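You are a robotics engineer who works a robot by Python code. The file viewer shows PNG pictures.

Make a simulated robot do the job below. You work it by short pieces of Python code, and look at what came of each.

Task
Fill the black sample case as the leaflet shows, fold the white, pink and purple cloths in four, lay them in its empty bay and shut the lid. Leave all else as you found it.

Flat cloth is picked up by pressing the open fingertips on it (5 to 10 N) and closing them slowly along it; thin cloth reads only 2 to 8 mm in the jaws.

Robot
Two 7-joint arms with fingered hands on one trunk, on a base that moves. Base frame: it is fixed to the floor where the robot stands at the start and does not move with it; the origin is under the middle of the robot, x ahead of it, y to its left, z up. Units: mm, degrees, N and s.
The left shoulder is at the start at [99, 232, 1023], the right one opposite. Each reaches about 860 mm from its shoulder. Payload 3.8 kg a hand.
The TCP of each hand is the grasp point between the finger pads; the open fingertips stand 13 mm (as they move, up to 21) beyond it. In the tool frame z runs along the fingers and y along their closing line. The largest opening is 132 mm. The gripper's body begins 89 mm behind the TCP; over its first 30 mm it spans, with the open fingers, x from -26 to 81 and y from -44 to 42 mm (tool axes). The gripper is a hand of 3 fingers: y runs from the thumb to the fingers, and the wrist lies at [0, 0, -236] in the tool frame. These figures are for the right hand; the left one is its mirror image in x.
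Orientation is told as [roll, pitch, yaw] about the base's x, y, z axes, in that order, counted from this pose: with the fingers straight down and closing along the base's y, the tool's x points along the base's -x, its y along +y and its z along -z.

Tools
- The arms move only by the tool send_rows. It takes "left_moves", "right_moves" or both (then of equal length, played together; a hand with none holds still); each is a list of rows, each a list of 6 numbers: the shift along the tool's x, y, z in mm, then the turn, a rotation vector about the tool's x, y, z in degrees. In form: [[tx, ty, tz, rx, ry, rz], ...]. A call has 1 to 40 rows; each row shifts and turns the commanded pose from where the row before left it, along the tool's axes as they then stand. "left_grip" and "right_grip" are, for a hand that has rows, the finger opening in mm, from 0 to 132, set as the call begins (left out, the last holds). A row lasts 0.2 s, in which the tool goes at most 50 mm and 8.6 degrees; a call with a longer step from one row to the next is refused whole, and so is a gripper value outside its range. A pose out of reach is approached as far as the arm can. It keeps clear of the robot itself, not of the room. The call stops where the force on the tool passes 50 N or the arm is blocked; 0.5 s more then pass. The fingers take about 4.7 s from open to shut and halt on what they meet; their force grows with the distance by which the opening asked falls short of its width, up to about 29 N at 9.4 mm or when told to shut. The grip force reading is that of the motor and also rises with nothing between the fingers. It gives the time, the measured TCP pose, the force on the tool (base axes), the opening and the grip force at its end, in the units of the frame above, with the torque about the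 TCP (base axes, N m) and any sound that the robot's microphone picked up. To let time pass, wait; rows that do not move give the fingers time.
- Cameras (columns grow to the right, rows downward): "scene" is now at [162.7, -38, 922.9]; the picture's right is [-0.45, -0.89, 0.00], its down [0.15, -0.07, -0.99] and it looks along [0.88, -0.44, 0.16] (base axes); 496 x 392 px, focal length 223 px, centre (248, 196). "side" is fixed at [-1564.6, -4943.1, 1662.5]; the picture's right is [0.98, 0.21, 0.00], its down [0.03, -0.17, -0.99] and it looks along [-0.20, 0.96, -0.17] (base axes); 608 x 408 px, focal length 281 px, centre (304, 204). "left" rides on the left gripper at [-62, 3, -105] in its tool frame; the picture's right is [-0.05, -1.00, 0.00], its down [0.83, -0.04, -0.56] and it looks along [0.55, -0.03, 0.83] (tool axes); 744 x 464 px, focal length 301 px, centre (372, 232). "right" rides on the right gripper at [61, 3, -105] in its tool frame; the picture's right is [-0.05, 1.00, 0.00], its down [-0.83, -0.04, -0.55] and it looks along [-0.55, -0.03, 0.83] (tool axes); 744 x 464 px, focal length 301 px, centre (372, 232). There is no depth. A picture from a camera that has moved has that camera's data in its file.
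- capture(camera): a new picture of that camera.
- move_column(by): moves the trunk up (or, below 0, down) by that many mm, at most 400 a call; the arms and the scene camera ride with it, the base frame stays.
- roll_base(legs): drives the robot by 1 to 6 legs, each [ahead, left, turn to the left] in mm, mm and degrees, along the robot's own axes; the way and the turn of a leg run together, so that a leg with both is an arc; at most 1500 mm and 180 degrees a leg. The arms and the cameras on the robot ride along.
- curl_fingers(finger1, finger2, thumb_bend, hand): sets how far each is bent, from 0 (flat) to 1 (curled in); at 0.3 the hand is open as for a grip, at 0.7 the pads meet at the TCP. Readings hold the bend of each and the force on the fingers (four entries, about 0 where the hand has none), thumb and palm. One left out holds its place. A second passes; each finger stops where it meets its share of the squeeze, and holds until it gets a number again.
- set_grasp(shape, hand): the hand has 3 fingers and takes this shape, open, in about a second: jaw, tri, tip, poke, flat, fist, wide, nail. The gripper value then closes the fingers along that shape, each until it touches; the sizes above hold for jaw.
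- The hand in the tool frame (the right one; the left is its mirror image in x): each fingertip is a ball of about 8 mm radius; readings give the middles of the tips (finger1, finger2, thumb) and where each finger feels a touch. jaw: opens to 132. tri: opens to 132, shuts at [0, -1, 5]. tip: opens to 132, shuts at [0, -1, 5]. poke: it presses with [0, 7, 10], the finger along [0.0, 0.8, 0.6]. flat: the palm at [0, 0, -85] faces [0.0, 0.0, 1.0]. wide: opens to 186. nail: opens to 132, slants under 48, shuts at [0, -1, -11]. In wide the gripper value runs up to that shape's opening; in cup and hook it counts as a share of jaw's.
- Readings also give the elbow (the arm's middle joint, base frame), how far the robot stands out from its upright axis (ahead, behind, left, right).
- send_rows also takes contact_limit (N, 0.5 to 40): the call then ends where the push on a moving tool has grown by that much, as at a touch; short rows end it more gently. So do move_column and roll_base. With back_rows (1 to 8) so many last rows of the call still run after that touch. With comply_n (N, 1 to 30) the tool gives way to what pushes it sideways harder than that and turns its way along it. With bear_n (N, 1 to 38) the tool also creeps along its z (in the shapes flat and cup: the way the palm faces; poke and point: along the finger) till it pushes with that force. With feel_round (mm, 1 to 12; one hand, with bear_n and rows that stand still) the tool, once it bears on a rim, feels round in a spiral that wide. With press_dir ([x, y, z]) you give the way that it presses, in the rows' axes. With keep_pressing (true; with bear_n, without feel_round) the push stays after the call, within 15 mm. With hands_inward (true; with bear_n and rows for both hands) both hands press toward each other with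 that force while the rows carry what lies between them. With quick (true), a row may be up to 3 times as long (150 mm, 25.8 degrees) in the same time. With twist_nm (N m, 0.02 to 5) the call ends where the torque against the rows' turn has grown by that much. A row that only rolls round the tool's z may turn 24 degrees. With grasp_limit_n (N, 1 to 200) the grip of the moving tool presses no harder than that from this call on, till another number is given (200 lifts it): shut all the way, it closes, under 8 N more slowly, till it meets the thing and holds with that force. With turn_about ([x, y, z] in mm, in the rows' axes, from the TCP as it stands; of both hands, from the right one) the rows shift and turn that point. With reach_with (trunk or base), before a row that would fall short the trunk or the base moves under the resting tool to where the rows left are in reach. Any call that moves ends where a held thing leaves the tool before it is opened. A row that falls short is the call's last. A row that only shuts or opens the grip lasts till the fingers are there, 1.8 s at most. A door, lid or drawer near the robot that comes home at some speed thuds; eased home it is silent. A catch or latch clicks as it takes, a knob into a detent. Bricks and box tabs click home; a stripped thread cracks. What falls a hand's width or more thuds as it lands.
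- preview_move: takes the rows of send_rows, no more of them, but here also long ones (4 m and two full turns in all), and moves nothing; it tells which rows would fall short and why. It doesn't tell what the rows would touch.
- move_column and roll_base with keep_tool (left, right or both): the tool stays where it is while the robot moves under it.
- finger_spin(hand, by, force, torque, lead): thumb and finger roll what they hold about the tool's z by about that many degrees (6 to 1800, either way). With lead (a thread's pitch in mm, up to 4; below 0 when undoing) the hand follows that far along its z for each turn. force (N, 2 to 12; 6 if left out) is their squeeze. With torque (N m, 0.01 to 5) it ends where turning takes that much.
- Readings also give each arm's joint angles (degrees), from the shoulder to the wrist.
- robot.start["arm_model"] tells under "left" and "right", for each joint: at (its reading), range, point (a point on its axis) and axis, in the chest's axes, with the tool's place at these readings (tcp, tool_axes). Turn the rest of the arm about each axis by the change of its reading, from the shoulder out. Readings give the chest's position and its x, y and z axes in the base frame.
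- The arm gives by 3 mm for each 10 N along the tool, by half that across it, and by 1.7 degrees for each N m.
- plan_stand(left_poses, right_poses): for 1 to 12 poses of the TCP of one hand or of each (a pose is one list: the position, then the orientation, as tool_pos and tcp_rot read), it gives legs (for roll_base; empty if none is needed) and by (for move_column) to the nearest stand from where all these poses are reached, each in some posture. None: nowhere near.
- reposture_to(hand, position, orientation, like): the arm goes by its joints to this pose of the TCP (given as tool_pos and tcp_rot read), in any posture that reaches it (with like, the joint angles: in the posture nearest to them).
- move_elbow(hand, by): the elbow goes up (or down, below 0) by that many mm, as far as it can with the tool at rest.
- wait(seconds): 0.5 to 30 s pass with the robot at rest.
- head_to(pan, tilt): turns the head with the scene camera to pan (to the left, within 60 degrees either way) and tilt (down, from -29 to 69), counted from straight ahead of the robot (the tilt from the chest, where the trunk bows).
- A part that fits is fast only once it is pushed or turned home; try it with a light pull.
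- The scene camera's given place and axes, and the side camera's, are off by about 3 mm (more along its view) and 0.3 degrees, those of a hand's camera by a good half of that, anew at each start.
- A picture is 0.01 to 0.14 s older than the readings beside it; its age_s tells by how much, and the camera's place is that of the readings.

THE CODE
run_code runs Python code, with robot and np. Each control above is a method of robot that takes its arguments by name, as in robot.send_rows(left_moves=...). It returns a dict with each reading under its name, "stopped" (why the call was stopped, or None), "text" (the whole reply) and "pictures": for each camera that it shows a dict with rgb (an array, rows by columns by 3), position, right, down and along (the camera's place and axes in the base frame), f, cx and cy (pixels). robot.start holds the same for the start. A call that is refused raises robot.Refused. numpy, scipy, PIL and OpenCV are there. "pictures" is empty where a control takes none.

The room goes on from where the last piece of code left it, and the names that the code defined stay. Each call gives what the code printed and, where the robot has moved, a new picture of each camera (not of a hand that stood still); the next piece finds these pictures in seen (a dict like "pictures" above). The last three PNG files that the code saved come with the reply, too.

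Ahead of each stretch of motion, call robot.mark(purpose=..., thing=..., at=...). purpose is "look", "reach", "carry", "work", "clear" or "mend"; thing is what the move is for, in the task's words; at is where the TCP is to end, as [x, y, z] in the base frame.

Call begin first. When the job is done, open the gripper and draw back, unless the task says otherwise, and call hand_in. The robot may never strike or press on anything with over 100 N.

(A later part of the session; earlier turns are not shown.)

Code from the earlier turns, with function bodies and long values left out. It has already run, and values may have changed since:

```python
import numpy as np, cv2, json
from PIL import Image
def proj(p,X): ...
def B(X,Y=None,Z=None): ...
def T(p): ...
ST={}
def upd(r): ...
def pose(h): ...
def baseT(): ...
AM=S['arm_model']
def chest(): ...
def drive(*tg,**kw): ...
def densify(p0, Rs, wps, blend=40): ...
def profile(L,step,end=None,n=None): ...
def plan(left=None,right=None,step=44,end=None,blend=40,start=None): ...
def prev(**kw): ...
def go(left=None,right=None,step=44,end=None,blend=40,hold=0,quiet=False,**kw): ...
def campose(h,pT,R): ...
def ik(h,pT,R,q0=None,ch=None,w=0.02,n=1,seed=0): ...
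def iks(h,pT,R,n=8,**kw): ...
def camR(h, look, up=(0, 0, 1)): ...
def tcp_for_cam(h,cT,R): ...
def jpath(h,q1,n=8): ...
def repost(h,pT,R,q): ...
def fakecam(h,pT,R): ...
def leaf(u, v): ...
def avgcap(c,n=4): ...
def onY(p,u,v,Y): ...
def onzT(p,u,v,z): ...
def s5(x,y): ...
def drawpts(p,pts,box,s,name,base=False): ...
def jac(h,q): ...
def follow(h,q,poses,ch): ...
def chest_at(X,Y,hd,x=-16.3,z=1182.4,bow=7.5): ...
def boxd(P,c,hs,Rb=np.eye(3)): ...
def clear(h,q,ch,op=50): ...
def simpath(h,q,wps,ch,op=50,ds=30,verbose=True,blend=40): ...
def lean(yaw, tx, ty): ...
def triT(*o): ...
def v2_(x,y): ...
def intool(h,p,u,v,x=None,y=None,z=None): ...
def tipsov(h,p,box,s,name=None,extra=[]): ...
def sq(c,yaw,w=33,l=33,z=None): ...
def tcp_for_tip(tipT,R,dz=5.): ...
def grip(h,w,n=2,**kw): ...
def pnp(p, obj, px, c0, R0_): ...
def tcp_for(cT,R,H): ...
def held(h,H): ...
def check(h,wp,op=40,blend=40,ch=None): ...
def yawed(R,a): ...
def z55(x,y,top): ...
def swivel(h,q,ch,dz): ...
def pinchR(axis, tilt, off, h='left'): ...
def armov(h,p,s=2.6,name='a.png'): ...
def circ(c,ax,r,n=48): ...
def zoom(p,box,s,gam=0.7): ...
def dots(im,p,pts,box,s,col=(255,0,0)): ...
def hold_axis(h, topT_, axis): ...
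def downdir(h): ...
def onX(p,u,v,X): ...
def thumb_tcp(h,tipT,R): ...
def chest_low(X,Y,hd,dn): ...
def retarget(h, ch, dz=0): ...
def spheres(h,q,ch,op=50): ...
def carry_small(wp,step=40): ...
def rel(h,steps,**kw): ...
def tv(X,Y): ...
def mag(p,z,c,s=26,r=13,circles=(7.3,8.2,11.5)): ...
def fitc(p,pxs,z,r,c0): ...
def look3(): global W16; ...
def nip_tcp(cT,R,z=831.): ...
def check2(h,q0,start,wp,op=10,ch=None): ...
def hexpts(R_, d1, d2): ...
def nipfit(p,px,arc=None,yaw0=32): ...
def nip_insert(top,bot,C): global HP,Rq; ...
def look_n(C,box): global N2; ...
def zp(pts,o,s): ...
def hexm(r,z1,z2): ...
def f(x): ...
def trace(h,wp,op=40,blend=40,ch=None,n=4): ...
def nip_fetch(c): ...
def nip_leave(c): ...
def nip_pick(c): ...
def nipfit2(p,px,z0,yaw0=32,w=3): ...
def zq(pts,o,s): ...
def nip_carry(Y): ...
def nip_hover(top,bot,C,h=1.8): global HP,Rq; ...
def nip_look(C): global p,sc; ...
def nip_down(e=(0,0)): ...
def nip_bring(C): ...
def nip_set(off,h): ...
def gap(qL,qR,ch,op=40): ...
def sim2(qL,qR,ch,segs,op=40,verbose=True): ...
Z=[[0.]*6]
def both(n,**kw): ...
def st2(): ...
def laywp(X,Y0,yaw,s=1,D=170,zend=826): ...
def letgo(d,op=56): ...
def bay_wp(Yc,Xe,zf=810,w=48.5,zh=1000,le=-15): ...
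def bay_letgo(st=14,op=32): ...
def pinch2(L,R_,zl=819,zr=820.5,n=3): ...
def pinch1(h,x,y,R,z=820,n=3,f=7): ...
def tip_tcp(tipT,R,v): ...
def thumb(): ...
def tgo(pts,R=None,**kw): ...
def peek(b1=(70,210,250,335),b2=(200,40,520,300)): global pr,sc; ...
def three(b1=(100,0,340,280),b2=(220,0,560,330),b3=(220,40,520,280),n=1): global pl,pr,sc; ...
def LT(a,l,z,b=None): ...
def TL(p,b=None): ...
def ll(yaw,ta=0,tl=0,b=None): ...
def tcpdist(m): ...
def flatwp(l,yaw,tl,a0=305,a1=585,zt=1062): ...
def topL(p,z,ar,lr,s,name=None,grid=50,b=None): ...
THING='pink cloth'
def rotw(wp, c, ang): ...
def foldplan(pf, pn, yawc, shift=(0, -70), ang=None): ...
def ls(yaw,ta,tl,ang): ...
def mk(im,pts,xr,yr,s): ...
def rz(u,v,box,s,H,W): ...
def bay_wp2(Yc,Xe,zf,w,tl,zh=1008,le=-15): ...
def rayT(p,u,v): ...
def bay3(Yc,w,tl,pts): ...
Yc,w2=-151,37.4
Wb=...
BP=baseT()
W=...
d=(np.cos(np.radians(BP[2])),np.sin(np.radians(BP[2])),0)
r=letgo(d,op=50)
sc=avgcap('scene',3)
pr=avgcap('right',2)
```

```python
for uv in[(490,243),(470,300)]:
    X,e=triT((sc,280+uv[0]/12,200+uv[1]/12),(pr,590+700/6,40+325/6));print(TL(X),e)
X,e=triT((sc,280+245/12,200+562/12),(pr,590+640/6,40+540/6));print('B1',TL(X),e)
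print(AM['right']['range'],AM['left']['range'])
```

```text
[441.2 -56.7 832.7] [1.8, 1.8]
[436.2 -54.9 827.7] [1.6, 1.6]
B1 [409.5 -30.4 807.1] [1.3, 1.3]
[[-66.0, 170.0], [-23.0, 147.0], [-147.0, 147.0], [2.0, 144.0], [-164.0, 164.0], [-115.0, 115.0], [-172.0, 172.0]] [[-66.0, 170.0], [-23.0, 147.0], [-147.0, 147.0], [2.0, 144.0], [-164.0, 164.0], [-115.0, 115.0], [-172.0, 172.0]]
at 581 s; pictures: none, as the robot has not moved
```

```python
pe=LT(439,-54,818)
wr=[(LT(500,-62,885),ll(118),50),(LT(439,-54,858),ll(150))]
wl=[(LT(560,130,900),ll(90,0,14),50),(LT(470,235,950),ll(90,0,40))]
sim2(ST['left_joint angles'],ST['right_joint angles'],chest(),[(wl,wr)],40)
robot.mark(purpose="reach",thing=THING,at=list(B(pe)))
r=go(left=wl,right=wr,step=40,end=14,right_grip=28,left_grip=50,quiet=True);print(r['stopped']);st2()
sc=avgcap('scene',2);pr=avgcap('right',2)
def tipsT(p,R,half): return [T(B(p)+R@np.array(v)) for v in((12,half,5),(-12,half,5),(0,-half,5))]
def drawtips(p,pts,rad=8):
    im=p['rgb'].copy()
    for X in pts:
        u,v=proj(p,B(X));dd=(B(X)-p['position'])@p['along'];cv2.circle(im,(int(u),int(v)),int(rad*p['f']/dd),(0,0,255),1)
    q=dict(p);q['rgb']=im;return q
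Image.fromarray(zoom(drawtips(pr,tipsT(pe,ll(150),23)),(240,60,520,280),3.2,0.9)).rotate(180).save('b.png')
```

```text
gap (50, 'palm', 'palm')
   l err 0 mg 41 (58, 'table', 'fing') q [ 63  74 -61  91 -55  65  19] elb [ 515  -93 1173]
   r err 0 mg 35 (45, 'table', 'fing') q [ 84  37 -82  94 -96  78  14] elb [ 501 -937 1161]
None
left [ 733.8 -409.   949.9] F [-0.1  0.4  0. ] open 50.5 gf 0.0 ff [0.0, 0.1, 0.0, 0.0, 0.0, 0.0]
right [ 651.4 -688.5  855.8] F [ 1.  -0.8 -0.8] open 28.5 gf 0.0 ff [0.0, 0.0, 0.1, 0.0, 0.1, 0.0]
at 584 s; pictures: scene, right, left, side, b.png
```

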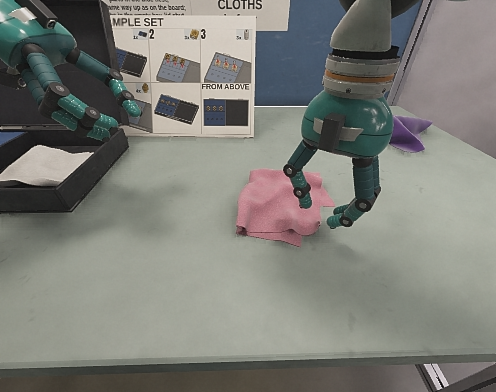

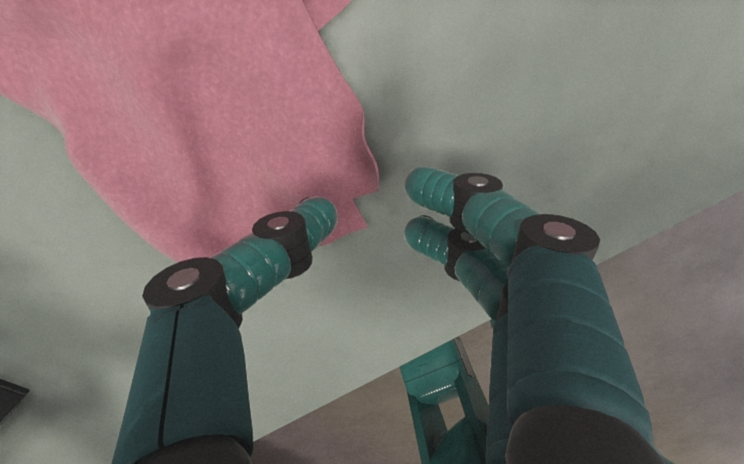

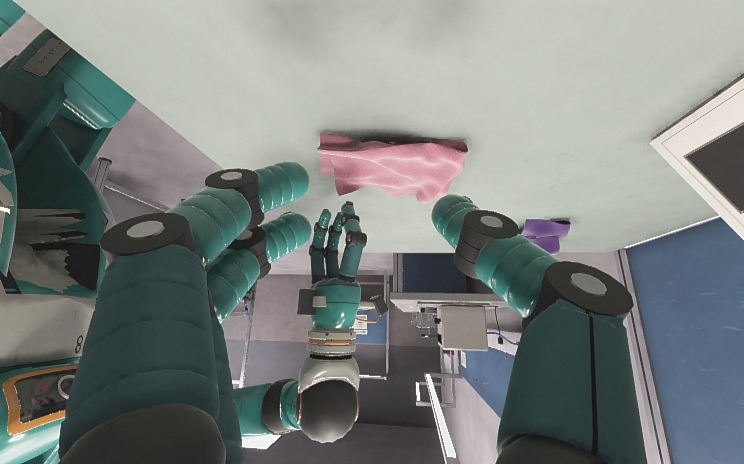

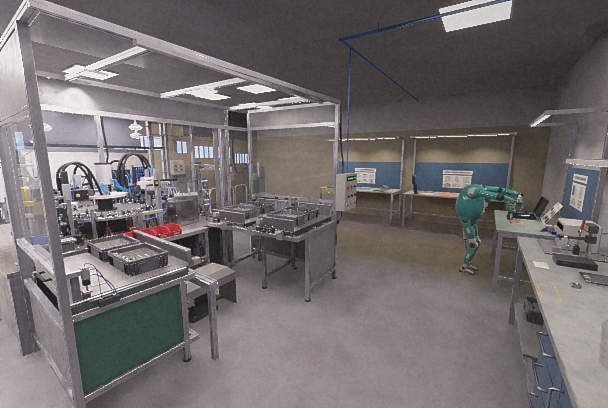

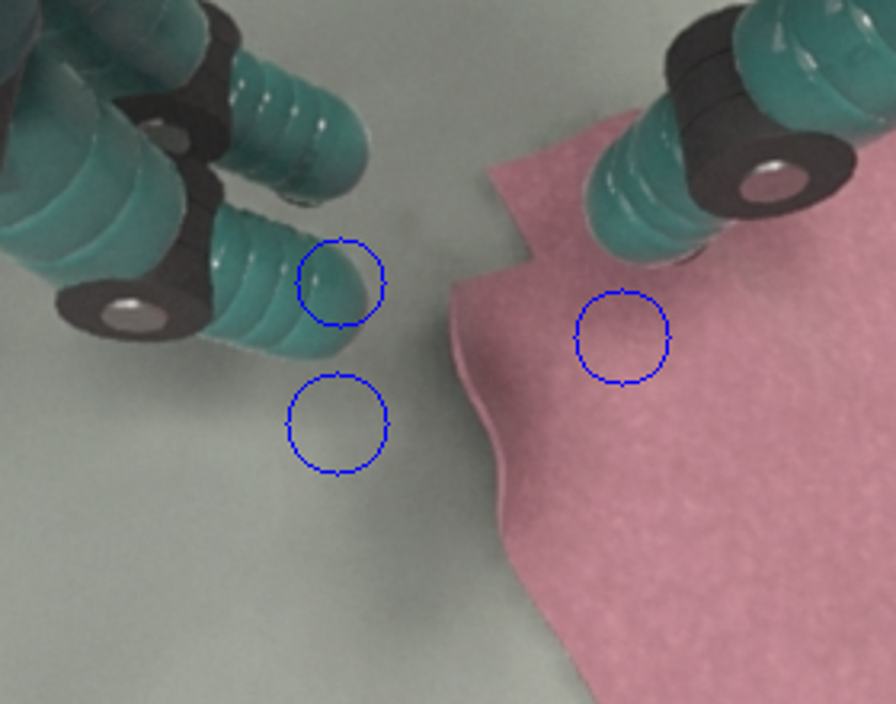

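```python
pe=LT(445,-54.5,817.5)
r=go(right=[(LT(445,-54.5,848),ll(150),8),(pe,ll(150))],step=14,quiet=True);print(r['stopped']);st2()
robot.mark(purpose="work",thing=THING,at=list(B(pe)))
r=upd(robot.send_rows(right_moves=Z*1,right_grip=0));print(r['stopped']);st2();print(ST['right_fingertips'])
pr=avgcap('right',2)
Image.fromarray(zoom(pr,(240,80,520,300),3.2,0.9)).rotate(180).save('b.png')
```

```text
None
left [ 733.8 -409.1  949.9] F [-0.1  0.4  0. ] open 50.5 gf 0.0 ff [0.0, 0.0, 0.1, 0.0, 0.1, 0.0]
right [ 659.1 -689.7  817.6] F [ 1.  -0.7 -0.5] open 28.5 gf 0.0 ff [0.1, 0.0, 0.0, 0.0, 0.0, 0.0]
None
left [ 733.8 -409.1  949.9] F [-0.1  0.3 -0.3] open 50.5 gf 0.0 ff [0.0, 0.0, 0.0, 0.0, 0.0, 0.1]
right [ 659.5 -689.8  818.1] F [ 0.8 -0.7 -1.1] open 0.0 gf 28.7 ff [0.0, 0.0, 0.0, 0.0, 0.1, 0.0]
[[11.6, -0.1, 3.3], [-11.8, 1.6, 5.4], [0.2, -4.7, 3.5]]
at 588 s; pictures: scene, right, side, b.png
```

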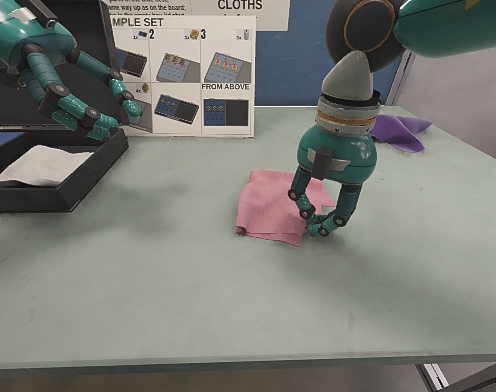

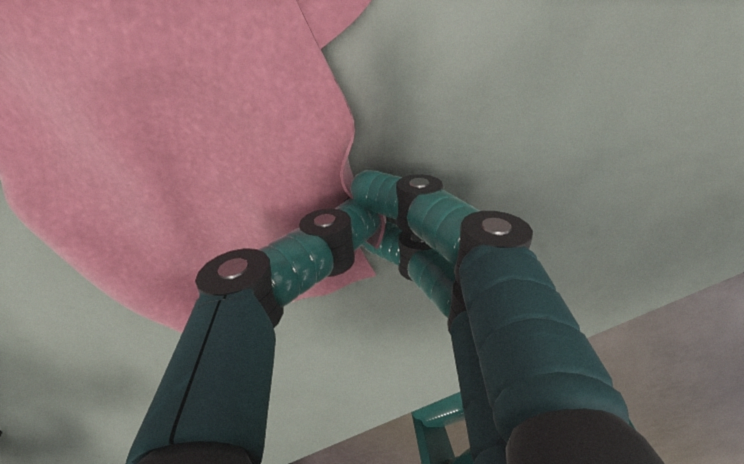

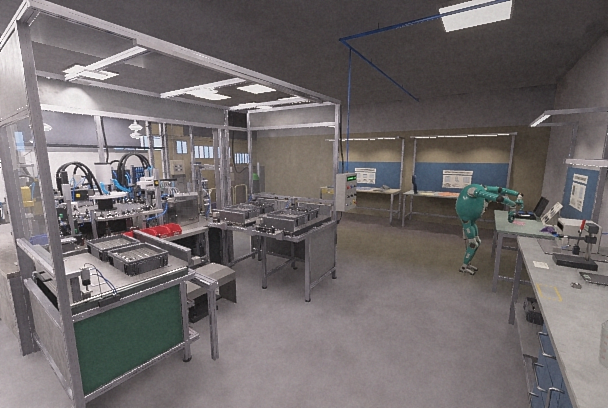

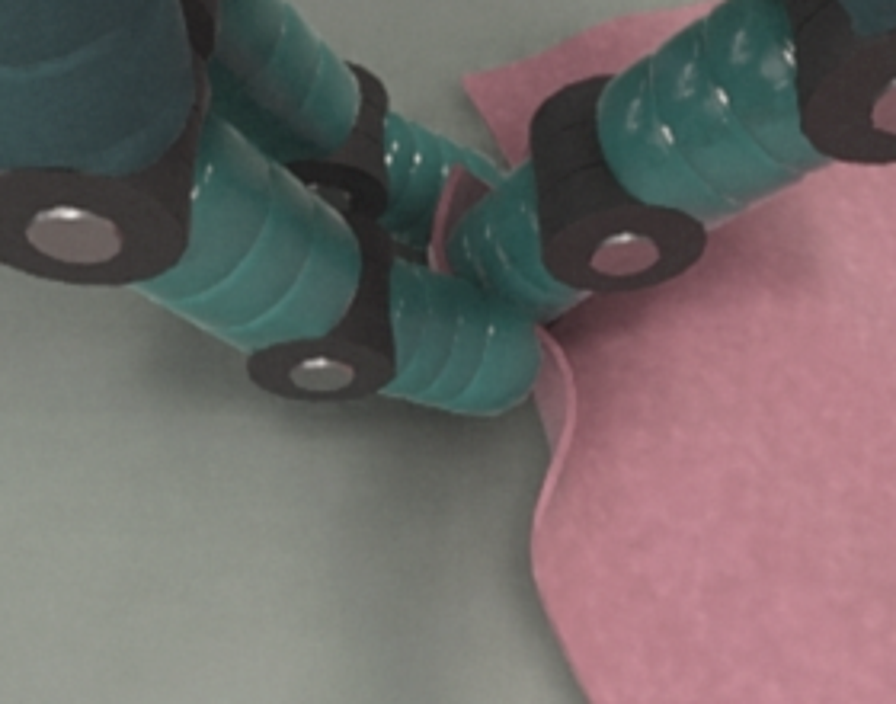

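```python
wr=[(LT(447,-52,900),ll(152),40),(LT(450,-40,1030),ll(195,-5,-5),60),(LT(440,-50,1185),ll(270,-15,-20))]
sim2(ST['left_joint angles'],ST['right_joint angles'],chest(),[(None,wr)],10)
robot.mark(purpose="work",thing=THING,at=list(B(wr[-1][0])))
r=go(right=wr,step=28,quiet=True);print(r['stopped']);st2()
r=upd(robot.wait(seconds=2))
sc=avgcap('scene',1);pl=avgcap('left',1);pr=avgcap('right',1)
Image.fromarray(pl['rgb']).rotate(180).save('b.png');Image.fromarray(zoom(sc,(150,0,400,300),3,0.8)).save('a.png');Image.fromarray(pr['rgb']).save('c.png')
```

```text
gap (217, 'fing', 'fing')
   l err 0 mg 50 (119, 'rwall', 'cam') q [ 62  74 -60  91 -55  65  19] elb [ 514  -92 1172]
   r err 0 mg 29 (29, 'table', 'fing') q [ 101   57  -55  106  -79   86 -101] elb [ 448 -997 1295]
None
left [ 733.9 -409.   949.9] F [ 0.1  0.  -0.7] open 50.5 gf 0.3 ff [0.0, 0.0, 0.0, 0.1, 0.0, 0.1]
right [ 653.5 -682.6 1184.9] F [ 0.7 -0.8 -1.6] open 0.0 gf 28.8 ff [0.1, 0.1, 0.0, 0.0, 0.1, 0.0]
at 597 s; pictures: scene, right, side, b.png, a.png, c.png
```

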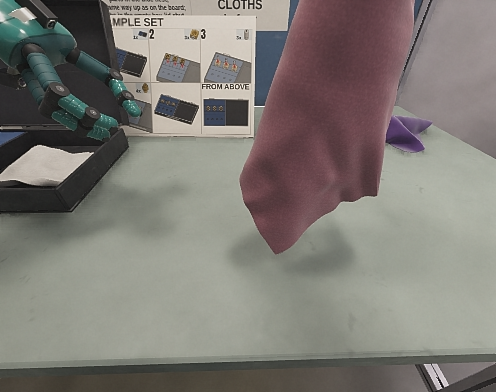

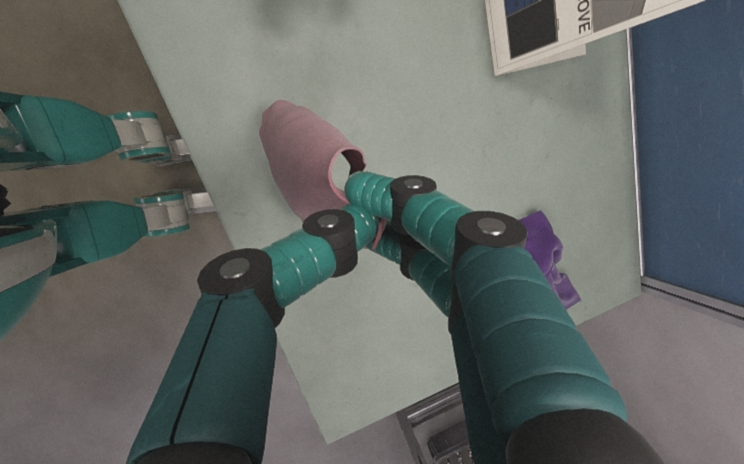

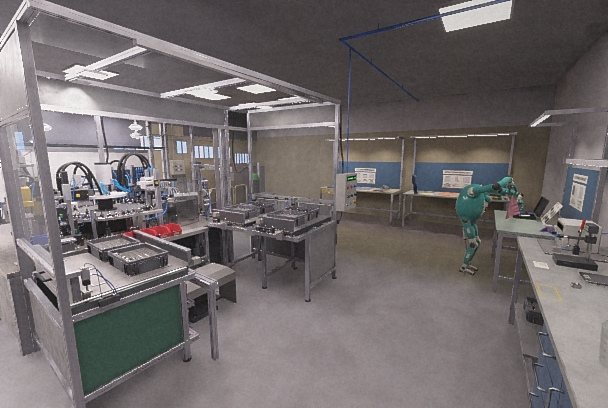

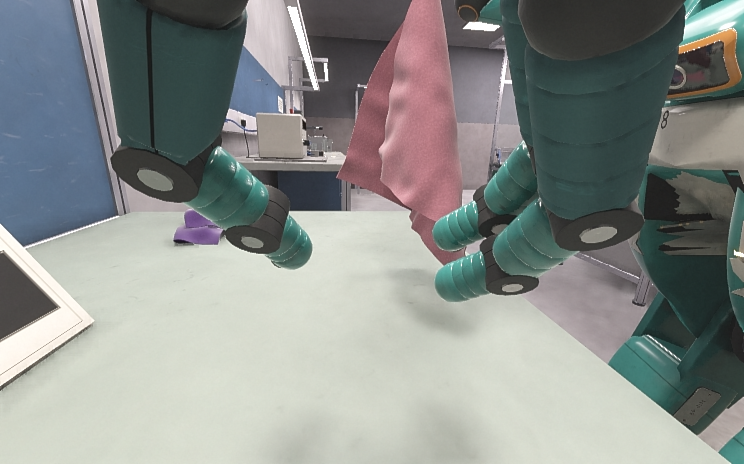

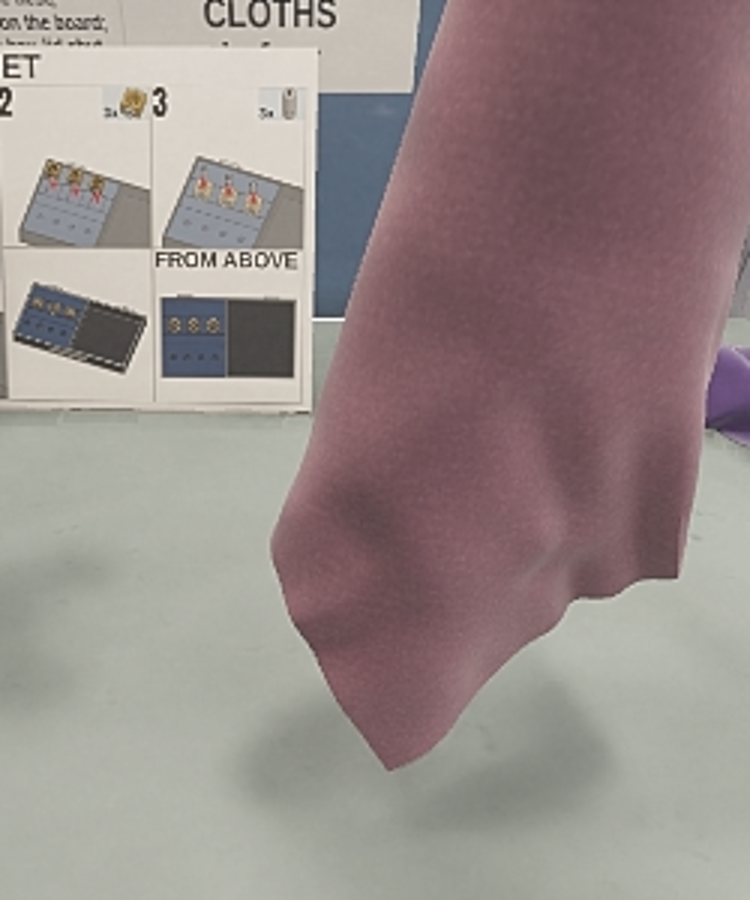

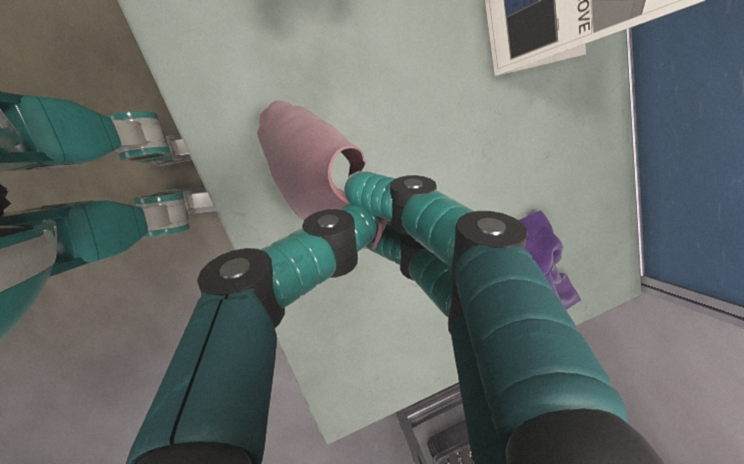

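```python
pl=avgcap('left',2);pr=avgcap('right',2)
Image.fromarray(np.array(Image.fromarray(pl['rgb']).rotate(180).crop((310,0,490,280)).resize((720,1120),Image.BICUBIC))).save('b.png')
Image.fromarray(zoom(pr,(250,90,400,240),6,0.8)).save('c.png')
print(ST["right joints allow a turn about the tool's z of"],ST['right_joint angles'])
```

```text
[280.0, -70.0] [101.0, 56.8, -54.9, 106.9, -79.2, 85.9, -100.9]
at 601 s; pictures: b.png, c.png
```

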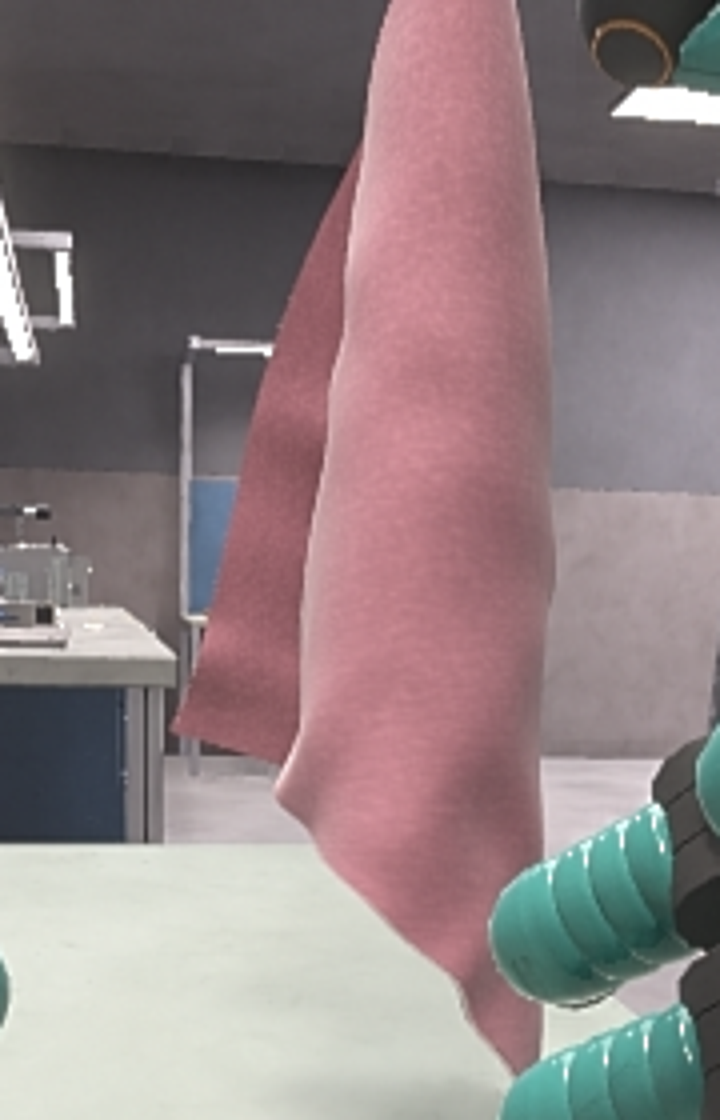

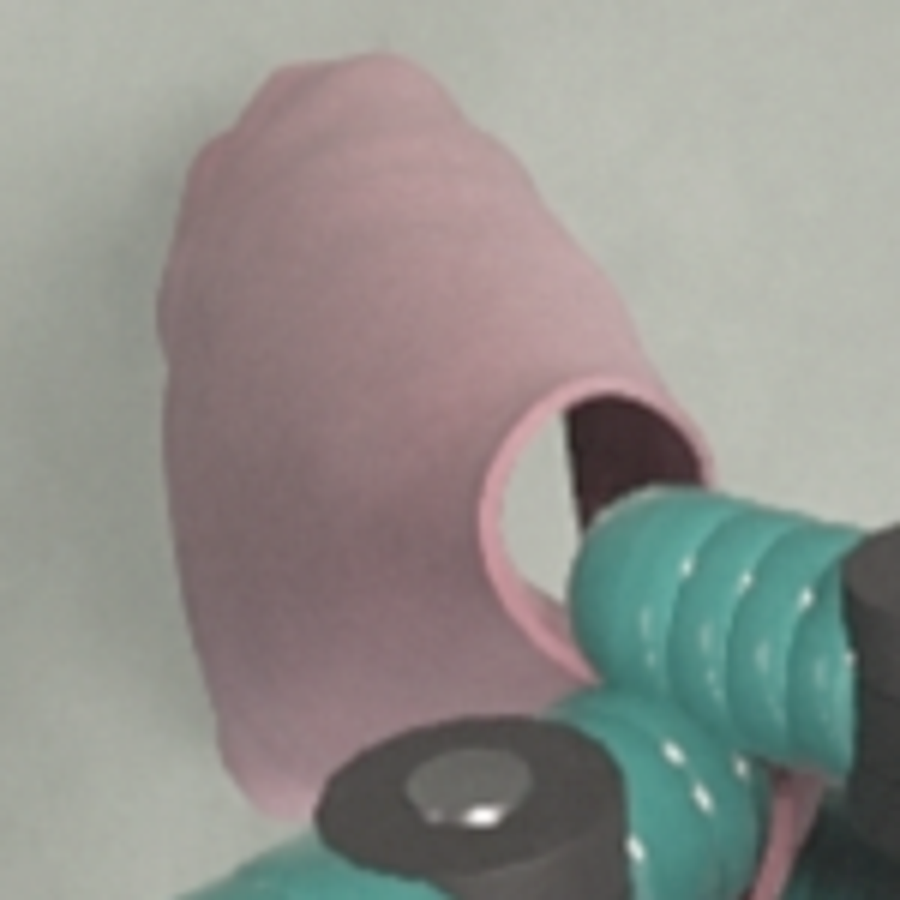

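```python
wr=[(LT(445,-25,1185),ll(332,-24,-4))]
sim2(ST['left_joint angles'],ST['right_joint angles'],chest(),[(None,wr)],10)
pv=robot.preview_move(**plan(None,wr,20));print(pv['text'][:400])
```

```text
gap (303, 'fing', 'fing')
   l err 0 mg 50 (119, 'rwall', 'cam') q [ 62  74 -60  91 -55  65  19] elb [ 514  -92 1172]
   r err 0 mg 14 (342, 'leaflet', 'fing') q [ 110   46  -62  105  -90   97 -158] elb [ 479 -934 1324]
every row is in reach
right fingertips at the last pose, as now bent (base frame): [[378.0, -850.0, 1178.0], [394.0, -868.0, 1184.0], [383.0, -860.0, 1183.0]]
at 601 s; pictures: scene, side
```

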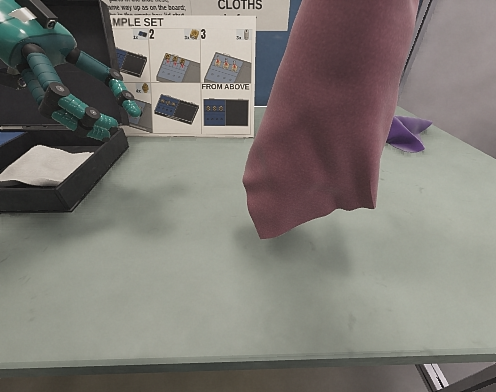

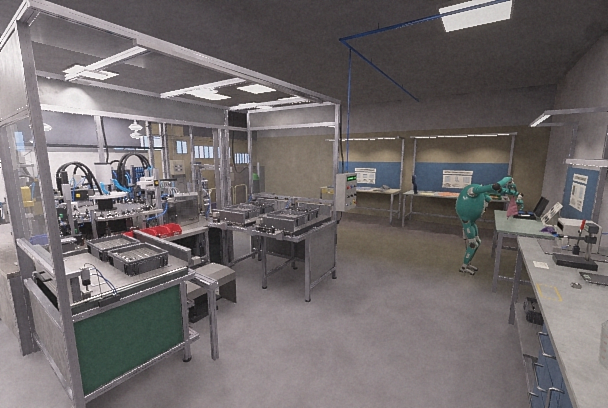

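```python
wr=[(LT(445,-25,1185),ll(338,-24,-4))]
robot.mark(purpose="work",thing=THING,at=list(B(wr[-1][0])))
r=go(right=wr,step=18,quiet=True);print(r['stopped'],ST['right_joint angles']);st2()
r=upd(robot.wait(seconds=3))
def three2():
    global sc,pl,pr
    sc=avgcap('scene',1);pl=avgcap('left',1);pr=avgcap('right',1)
    Image.fromarray(zoom(sc,(150,0,400,300),3,0.8)).save('a.png')
    Image.fromarray(np.array(Image.fromarray(pl['rgb']).rotate(180).crop((270,0,530,300)).resize((780,900),Image.BICUBIC))).save('b.png')
    Image.fromarray(zoom(pr,(230,60,520,290),3,0.8)).save('c.png')
three2()
```

```text
None [109.2, 45.9, -60.8, 104.9, -90.0, 97.0, -163.4]
left [ 733.9 -409.   949.9] F [-0.1  0.3  0. ] open 50.5 gf 0.1 ff [0.0, 0.1, 0.0, 0.1, 0.0, 0.0]
right [ 664.5 -660.7 1184.6] F [ 0.1 -0.8 -0.8] open 0.0 gf 29.5 ff [0.0, 0.0, 0.1, 0.0, 0.1, 0.0]
at 610 s; pictures: scene, right, side, a.png, b.png, c.png
```

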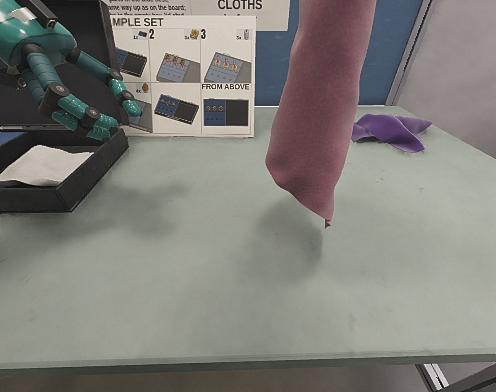

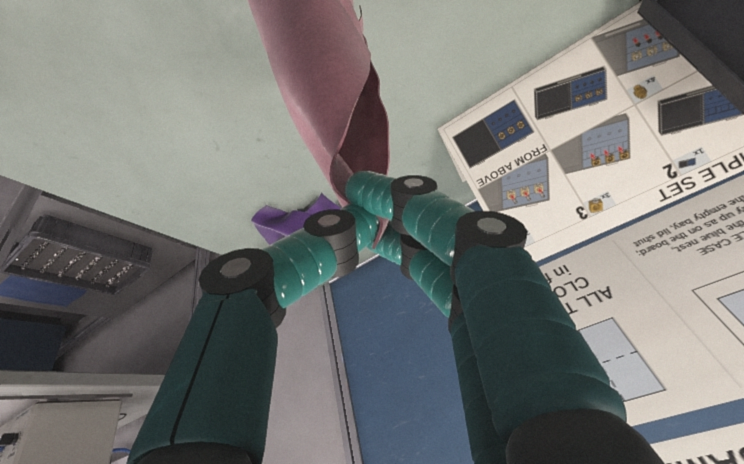

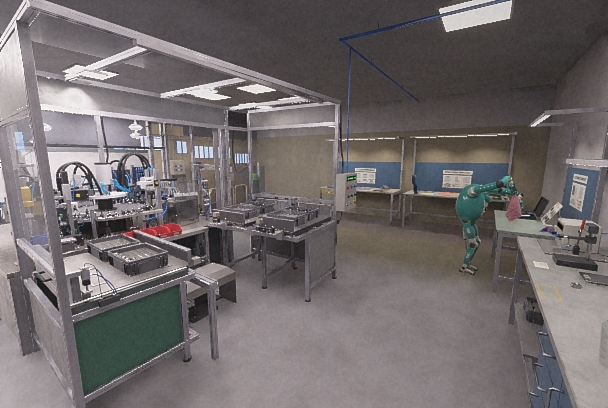

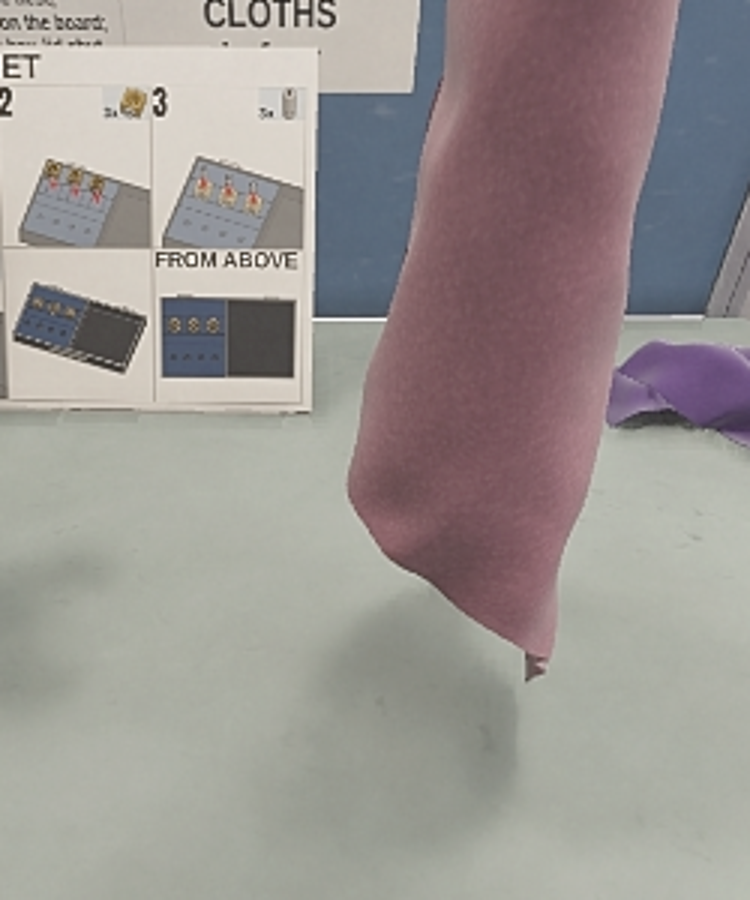

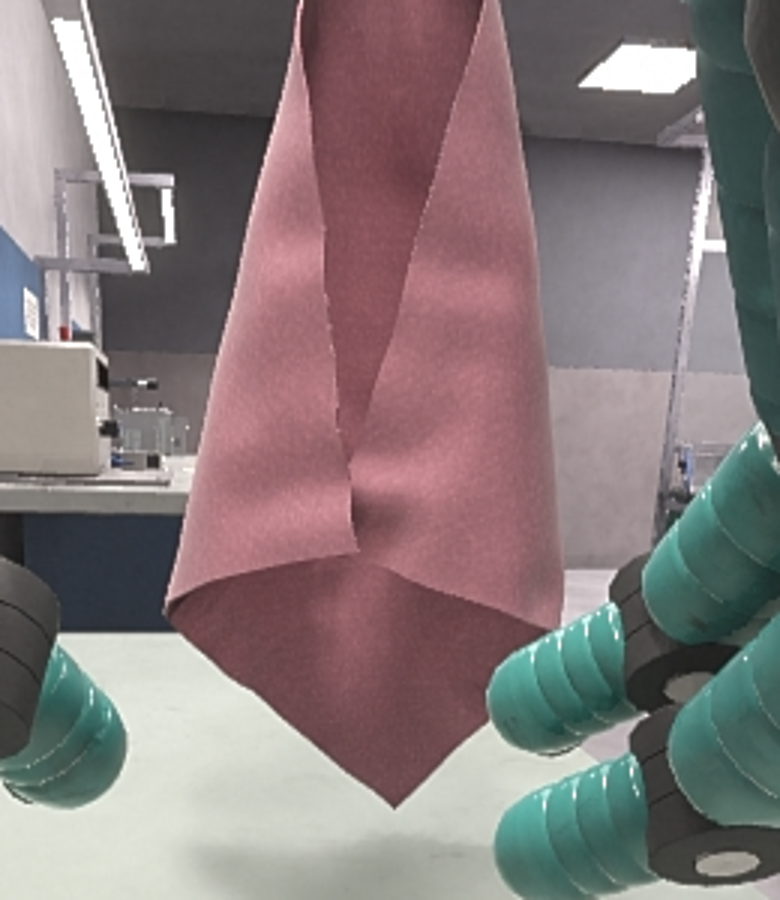

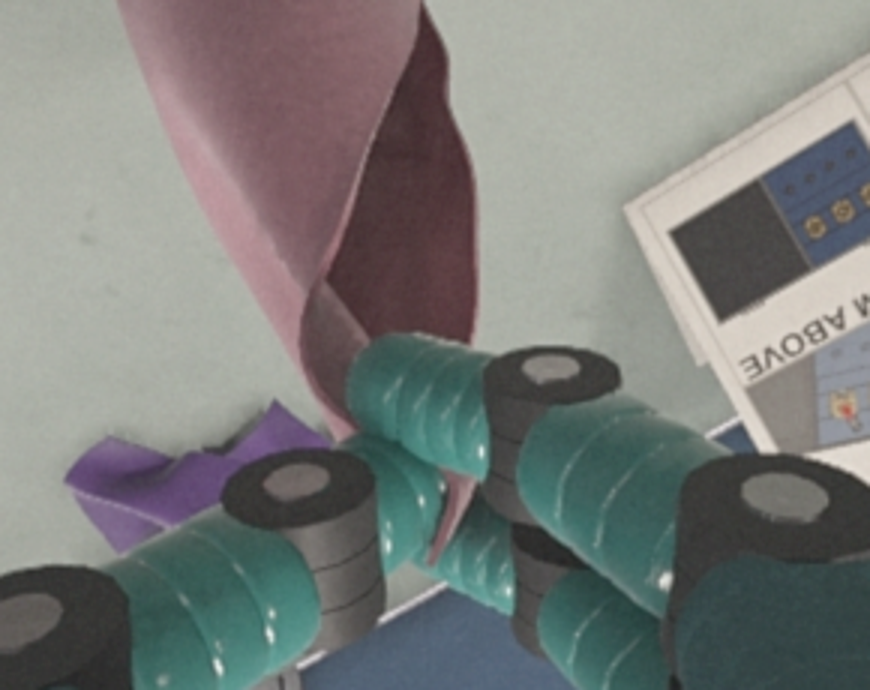

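```python
wr=[(LT(445,-50,1185),ll(272,-15,-55))]
sim2(ST['left_joint angles'],ST['right_joint angles'],chest(),[(None,wr)],10)
robot.mark(purpose="work",thing=THING,at=list(B(wr[-1][0])))
r=go(right=wr,step=20,quiet=True);print(r['stopped'],ST['right_joint angles']);st2()
r=upd(robot.wait(seconds=3))
three2()
```

```text
gap (305, 'fing', 'fing')
   l err 0 mg 50 (119, 'rwall', 'cam') q [ 62  74 -60  91 -55  65  19] elb [ 514  -92 1172]
   r err 0 mg 11 (342, 'leaflet', 'fing') q [  75   68  -40  115  -72   54 -110] elb [  384 -1070  1209]
None [75.3, 68.8, -40.7, 115.4, -71.8, 53.7, -110.4]
left [ 733.8 -409.   949.8] F [-0.1 -0.  -1.1] open 50.5 gf 0.1 ff [0.0, 0.1, 0.0, 0.0, 0.0, 0.0]
right [ 659.9 -684.9 1185.3] F [ 0.2 -0.8 -1.9] open 0.0 gf 28.8 ff [0.0, 0.0, 0.0, 0.0, 0.1, 0.0]
at 620 s; pictures: scene, right, side, a.png, b.png, c.png
```

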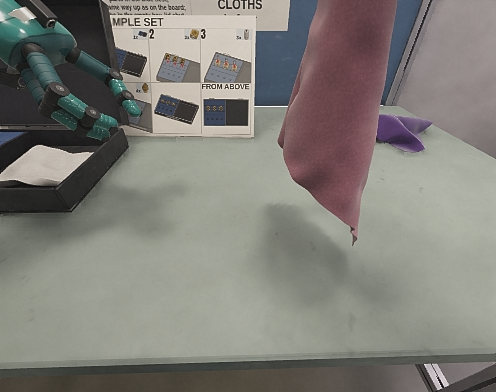

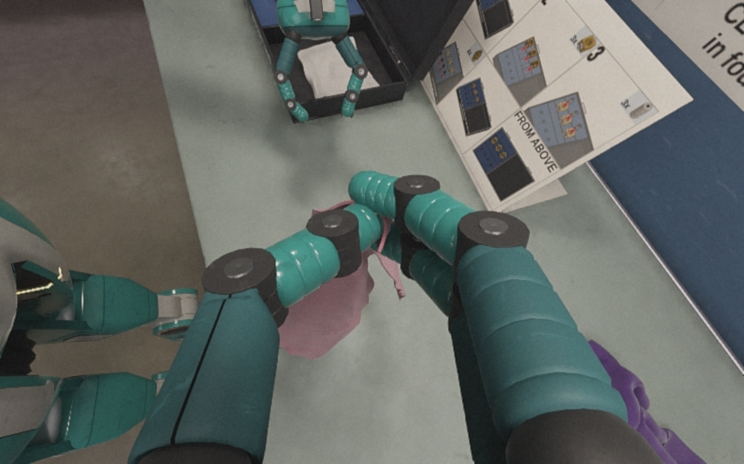

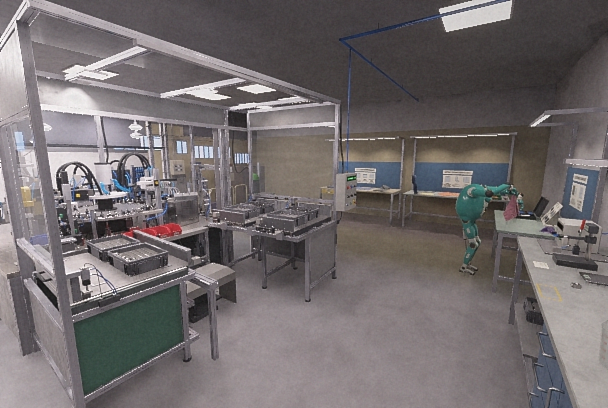

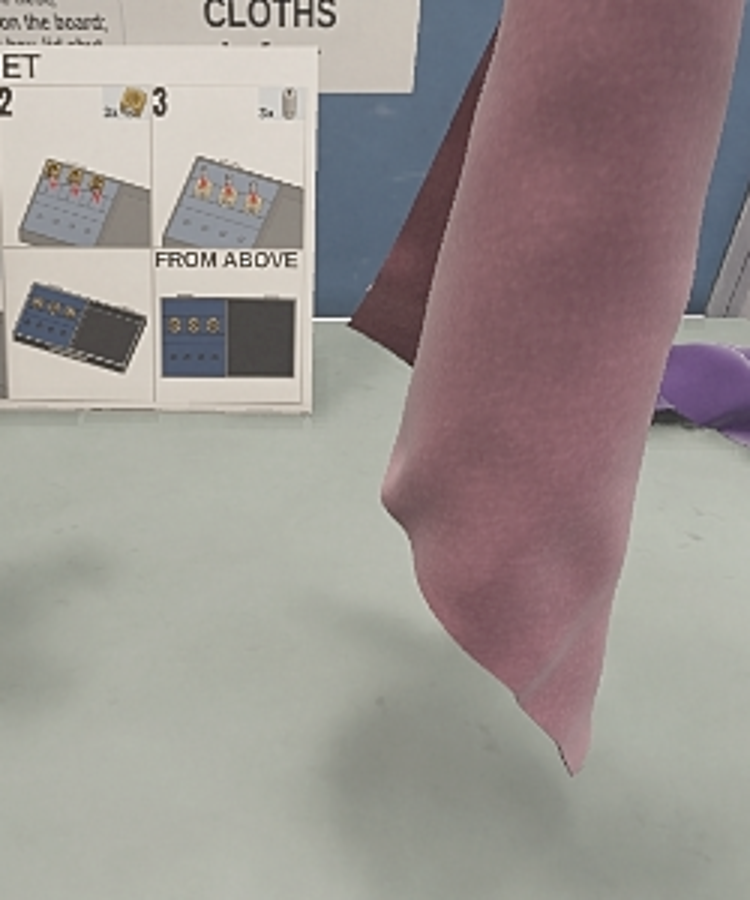

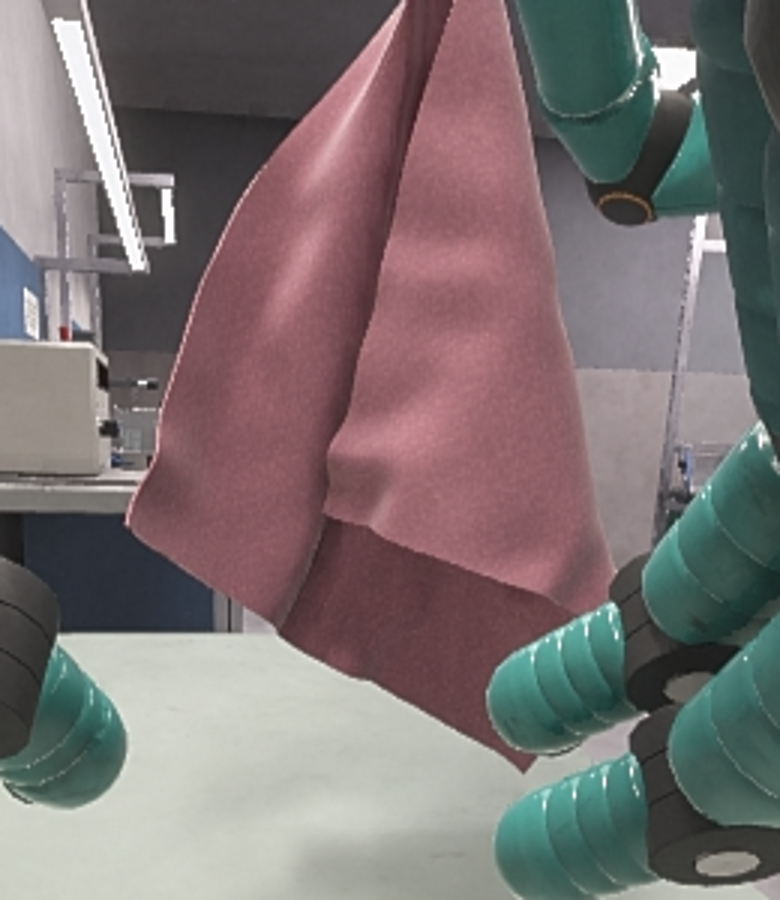

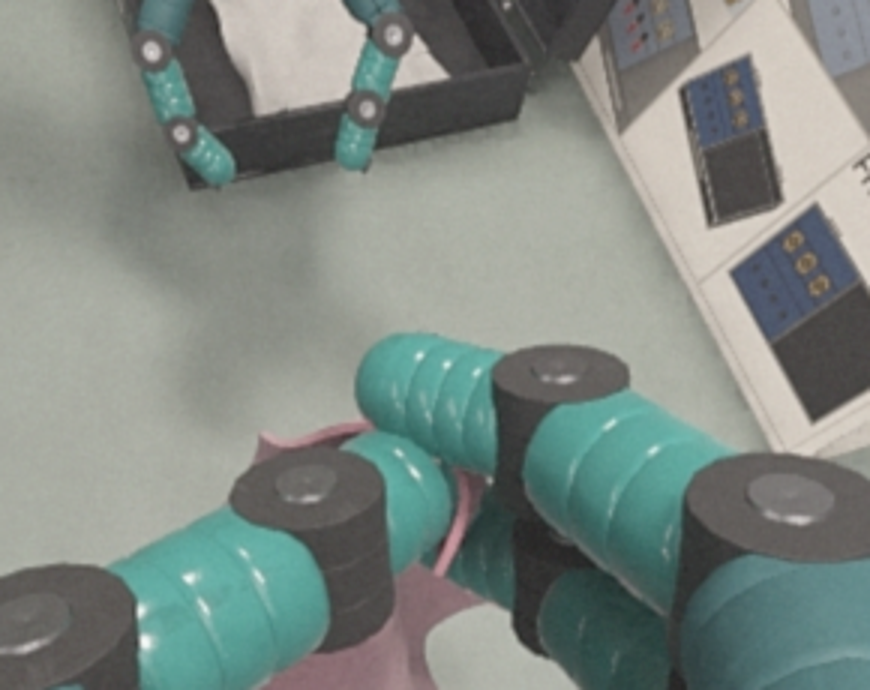

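```python
def lpx(u,v): return (744-(270+u/3),464-v/3)
def spx(u,v): return (150+u/3,v/3)
X,e=triT((sc,)+spx(350,323),(pl,)+lpx(128,523));print('B1',TL(X),e)
X,e=triT((sc,)+spx(573,775),(pl,)+lpx(527,770));print('bottom',TL(X),e)
X,e=triT((pr,402,297),(pl,)+lpx(128,523));print('B1 r',TL(X),e)
for uv in[(318,205),(366,252),(402,297)]:
    X,e=triT((pr,)+uv,(pl,)+lpx(327,515));print('A2?',uv,TL(X),e)
o,d=rayT(pl,*lpx(327,515))
for t in(280,310,340,370,400): 
    X=o+d*t;print(TL(X).round(),proj(sc,B(X)),proj(pr,B(X)),np.linalg.norm(X-T(pose('right')[0])).round())
Image.fromarray(zoom(pr,(260,170,440,370),4.5,0.8)).save('c.png')
```

```text
B1 [540.3  34.2 957.8] [0.1, 0.1]
bottom [372.3 -73.  834.2] [2.4, 2.4]
B1 r [537.5 -48.2 943.6] [22.8, 22.8]
A2? (318, 205) [453.2  72.  965.1] [17.4, 17.4]
A2? (366, 252) [476.4   3.5 960.8] [4.6, 4.6]
A2? (402, 297) [490.9 -56.  959.6] [18.5, 18.5]
[471.  70. 966.] [234.1 116.5] [346.6 201.6] 251.0
[471.  40. 963.] [257.8 119.6] [351.7 224.4] 241.0
[472.  10. 961.] [281.8 122.8] [357.1 248.1] 234.0
[472. -20. 958.] [306.  125.9] [362.7 273. ] 231.0
[473. -49. 955.] [330.5 129.1] [368.5 299. ] 232.0
at 620 s; pictures: c.png
```

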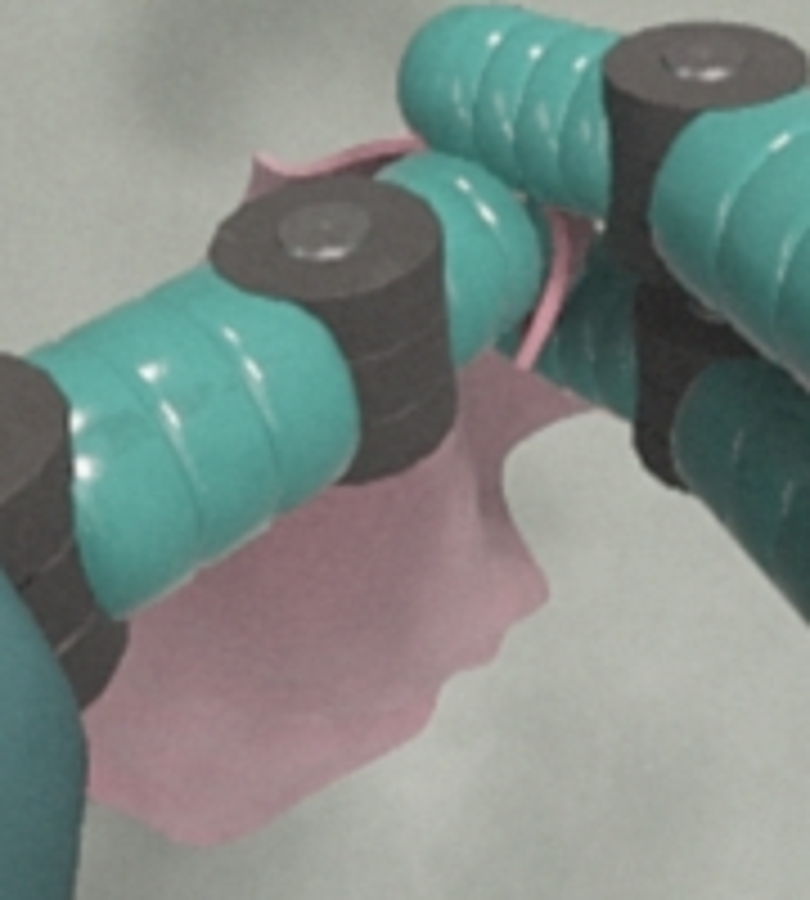

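```python
r=upd(robot.wait(seconds=10))
def series(n=4,dt=0.5):
    S=[];L=[]
    for i in range(n):
        s=avgcap('scene',1);l=avgcap('left',1)
        S.append(zoom(s,(230,0,420,270),1.6,0.8));L.append(np.array(Image.fromarray(l['rgb']).rotate(180).crop((290,0,510,290)).resize((330,435),Image.BICUBIC)))
    Image.fromarray(np.hstack(S)).save('a.png');Image.fromarray(np.hstack(L)).save('b.png')
series()
pr=avgcap('right',1);Image.fromarray(zoom(pr,(260,170,440,370),4.5,0.8)).save('c.png')
```

```text
at 633 s; pictures: scene, side, a.png, b.png, c.png
```

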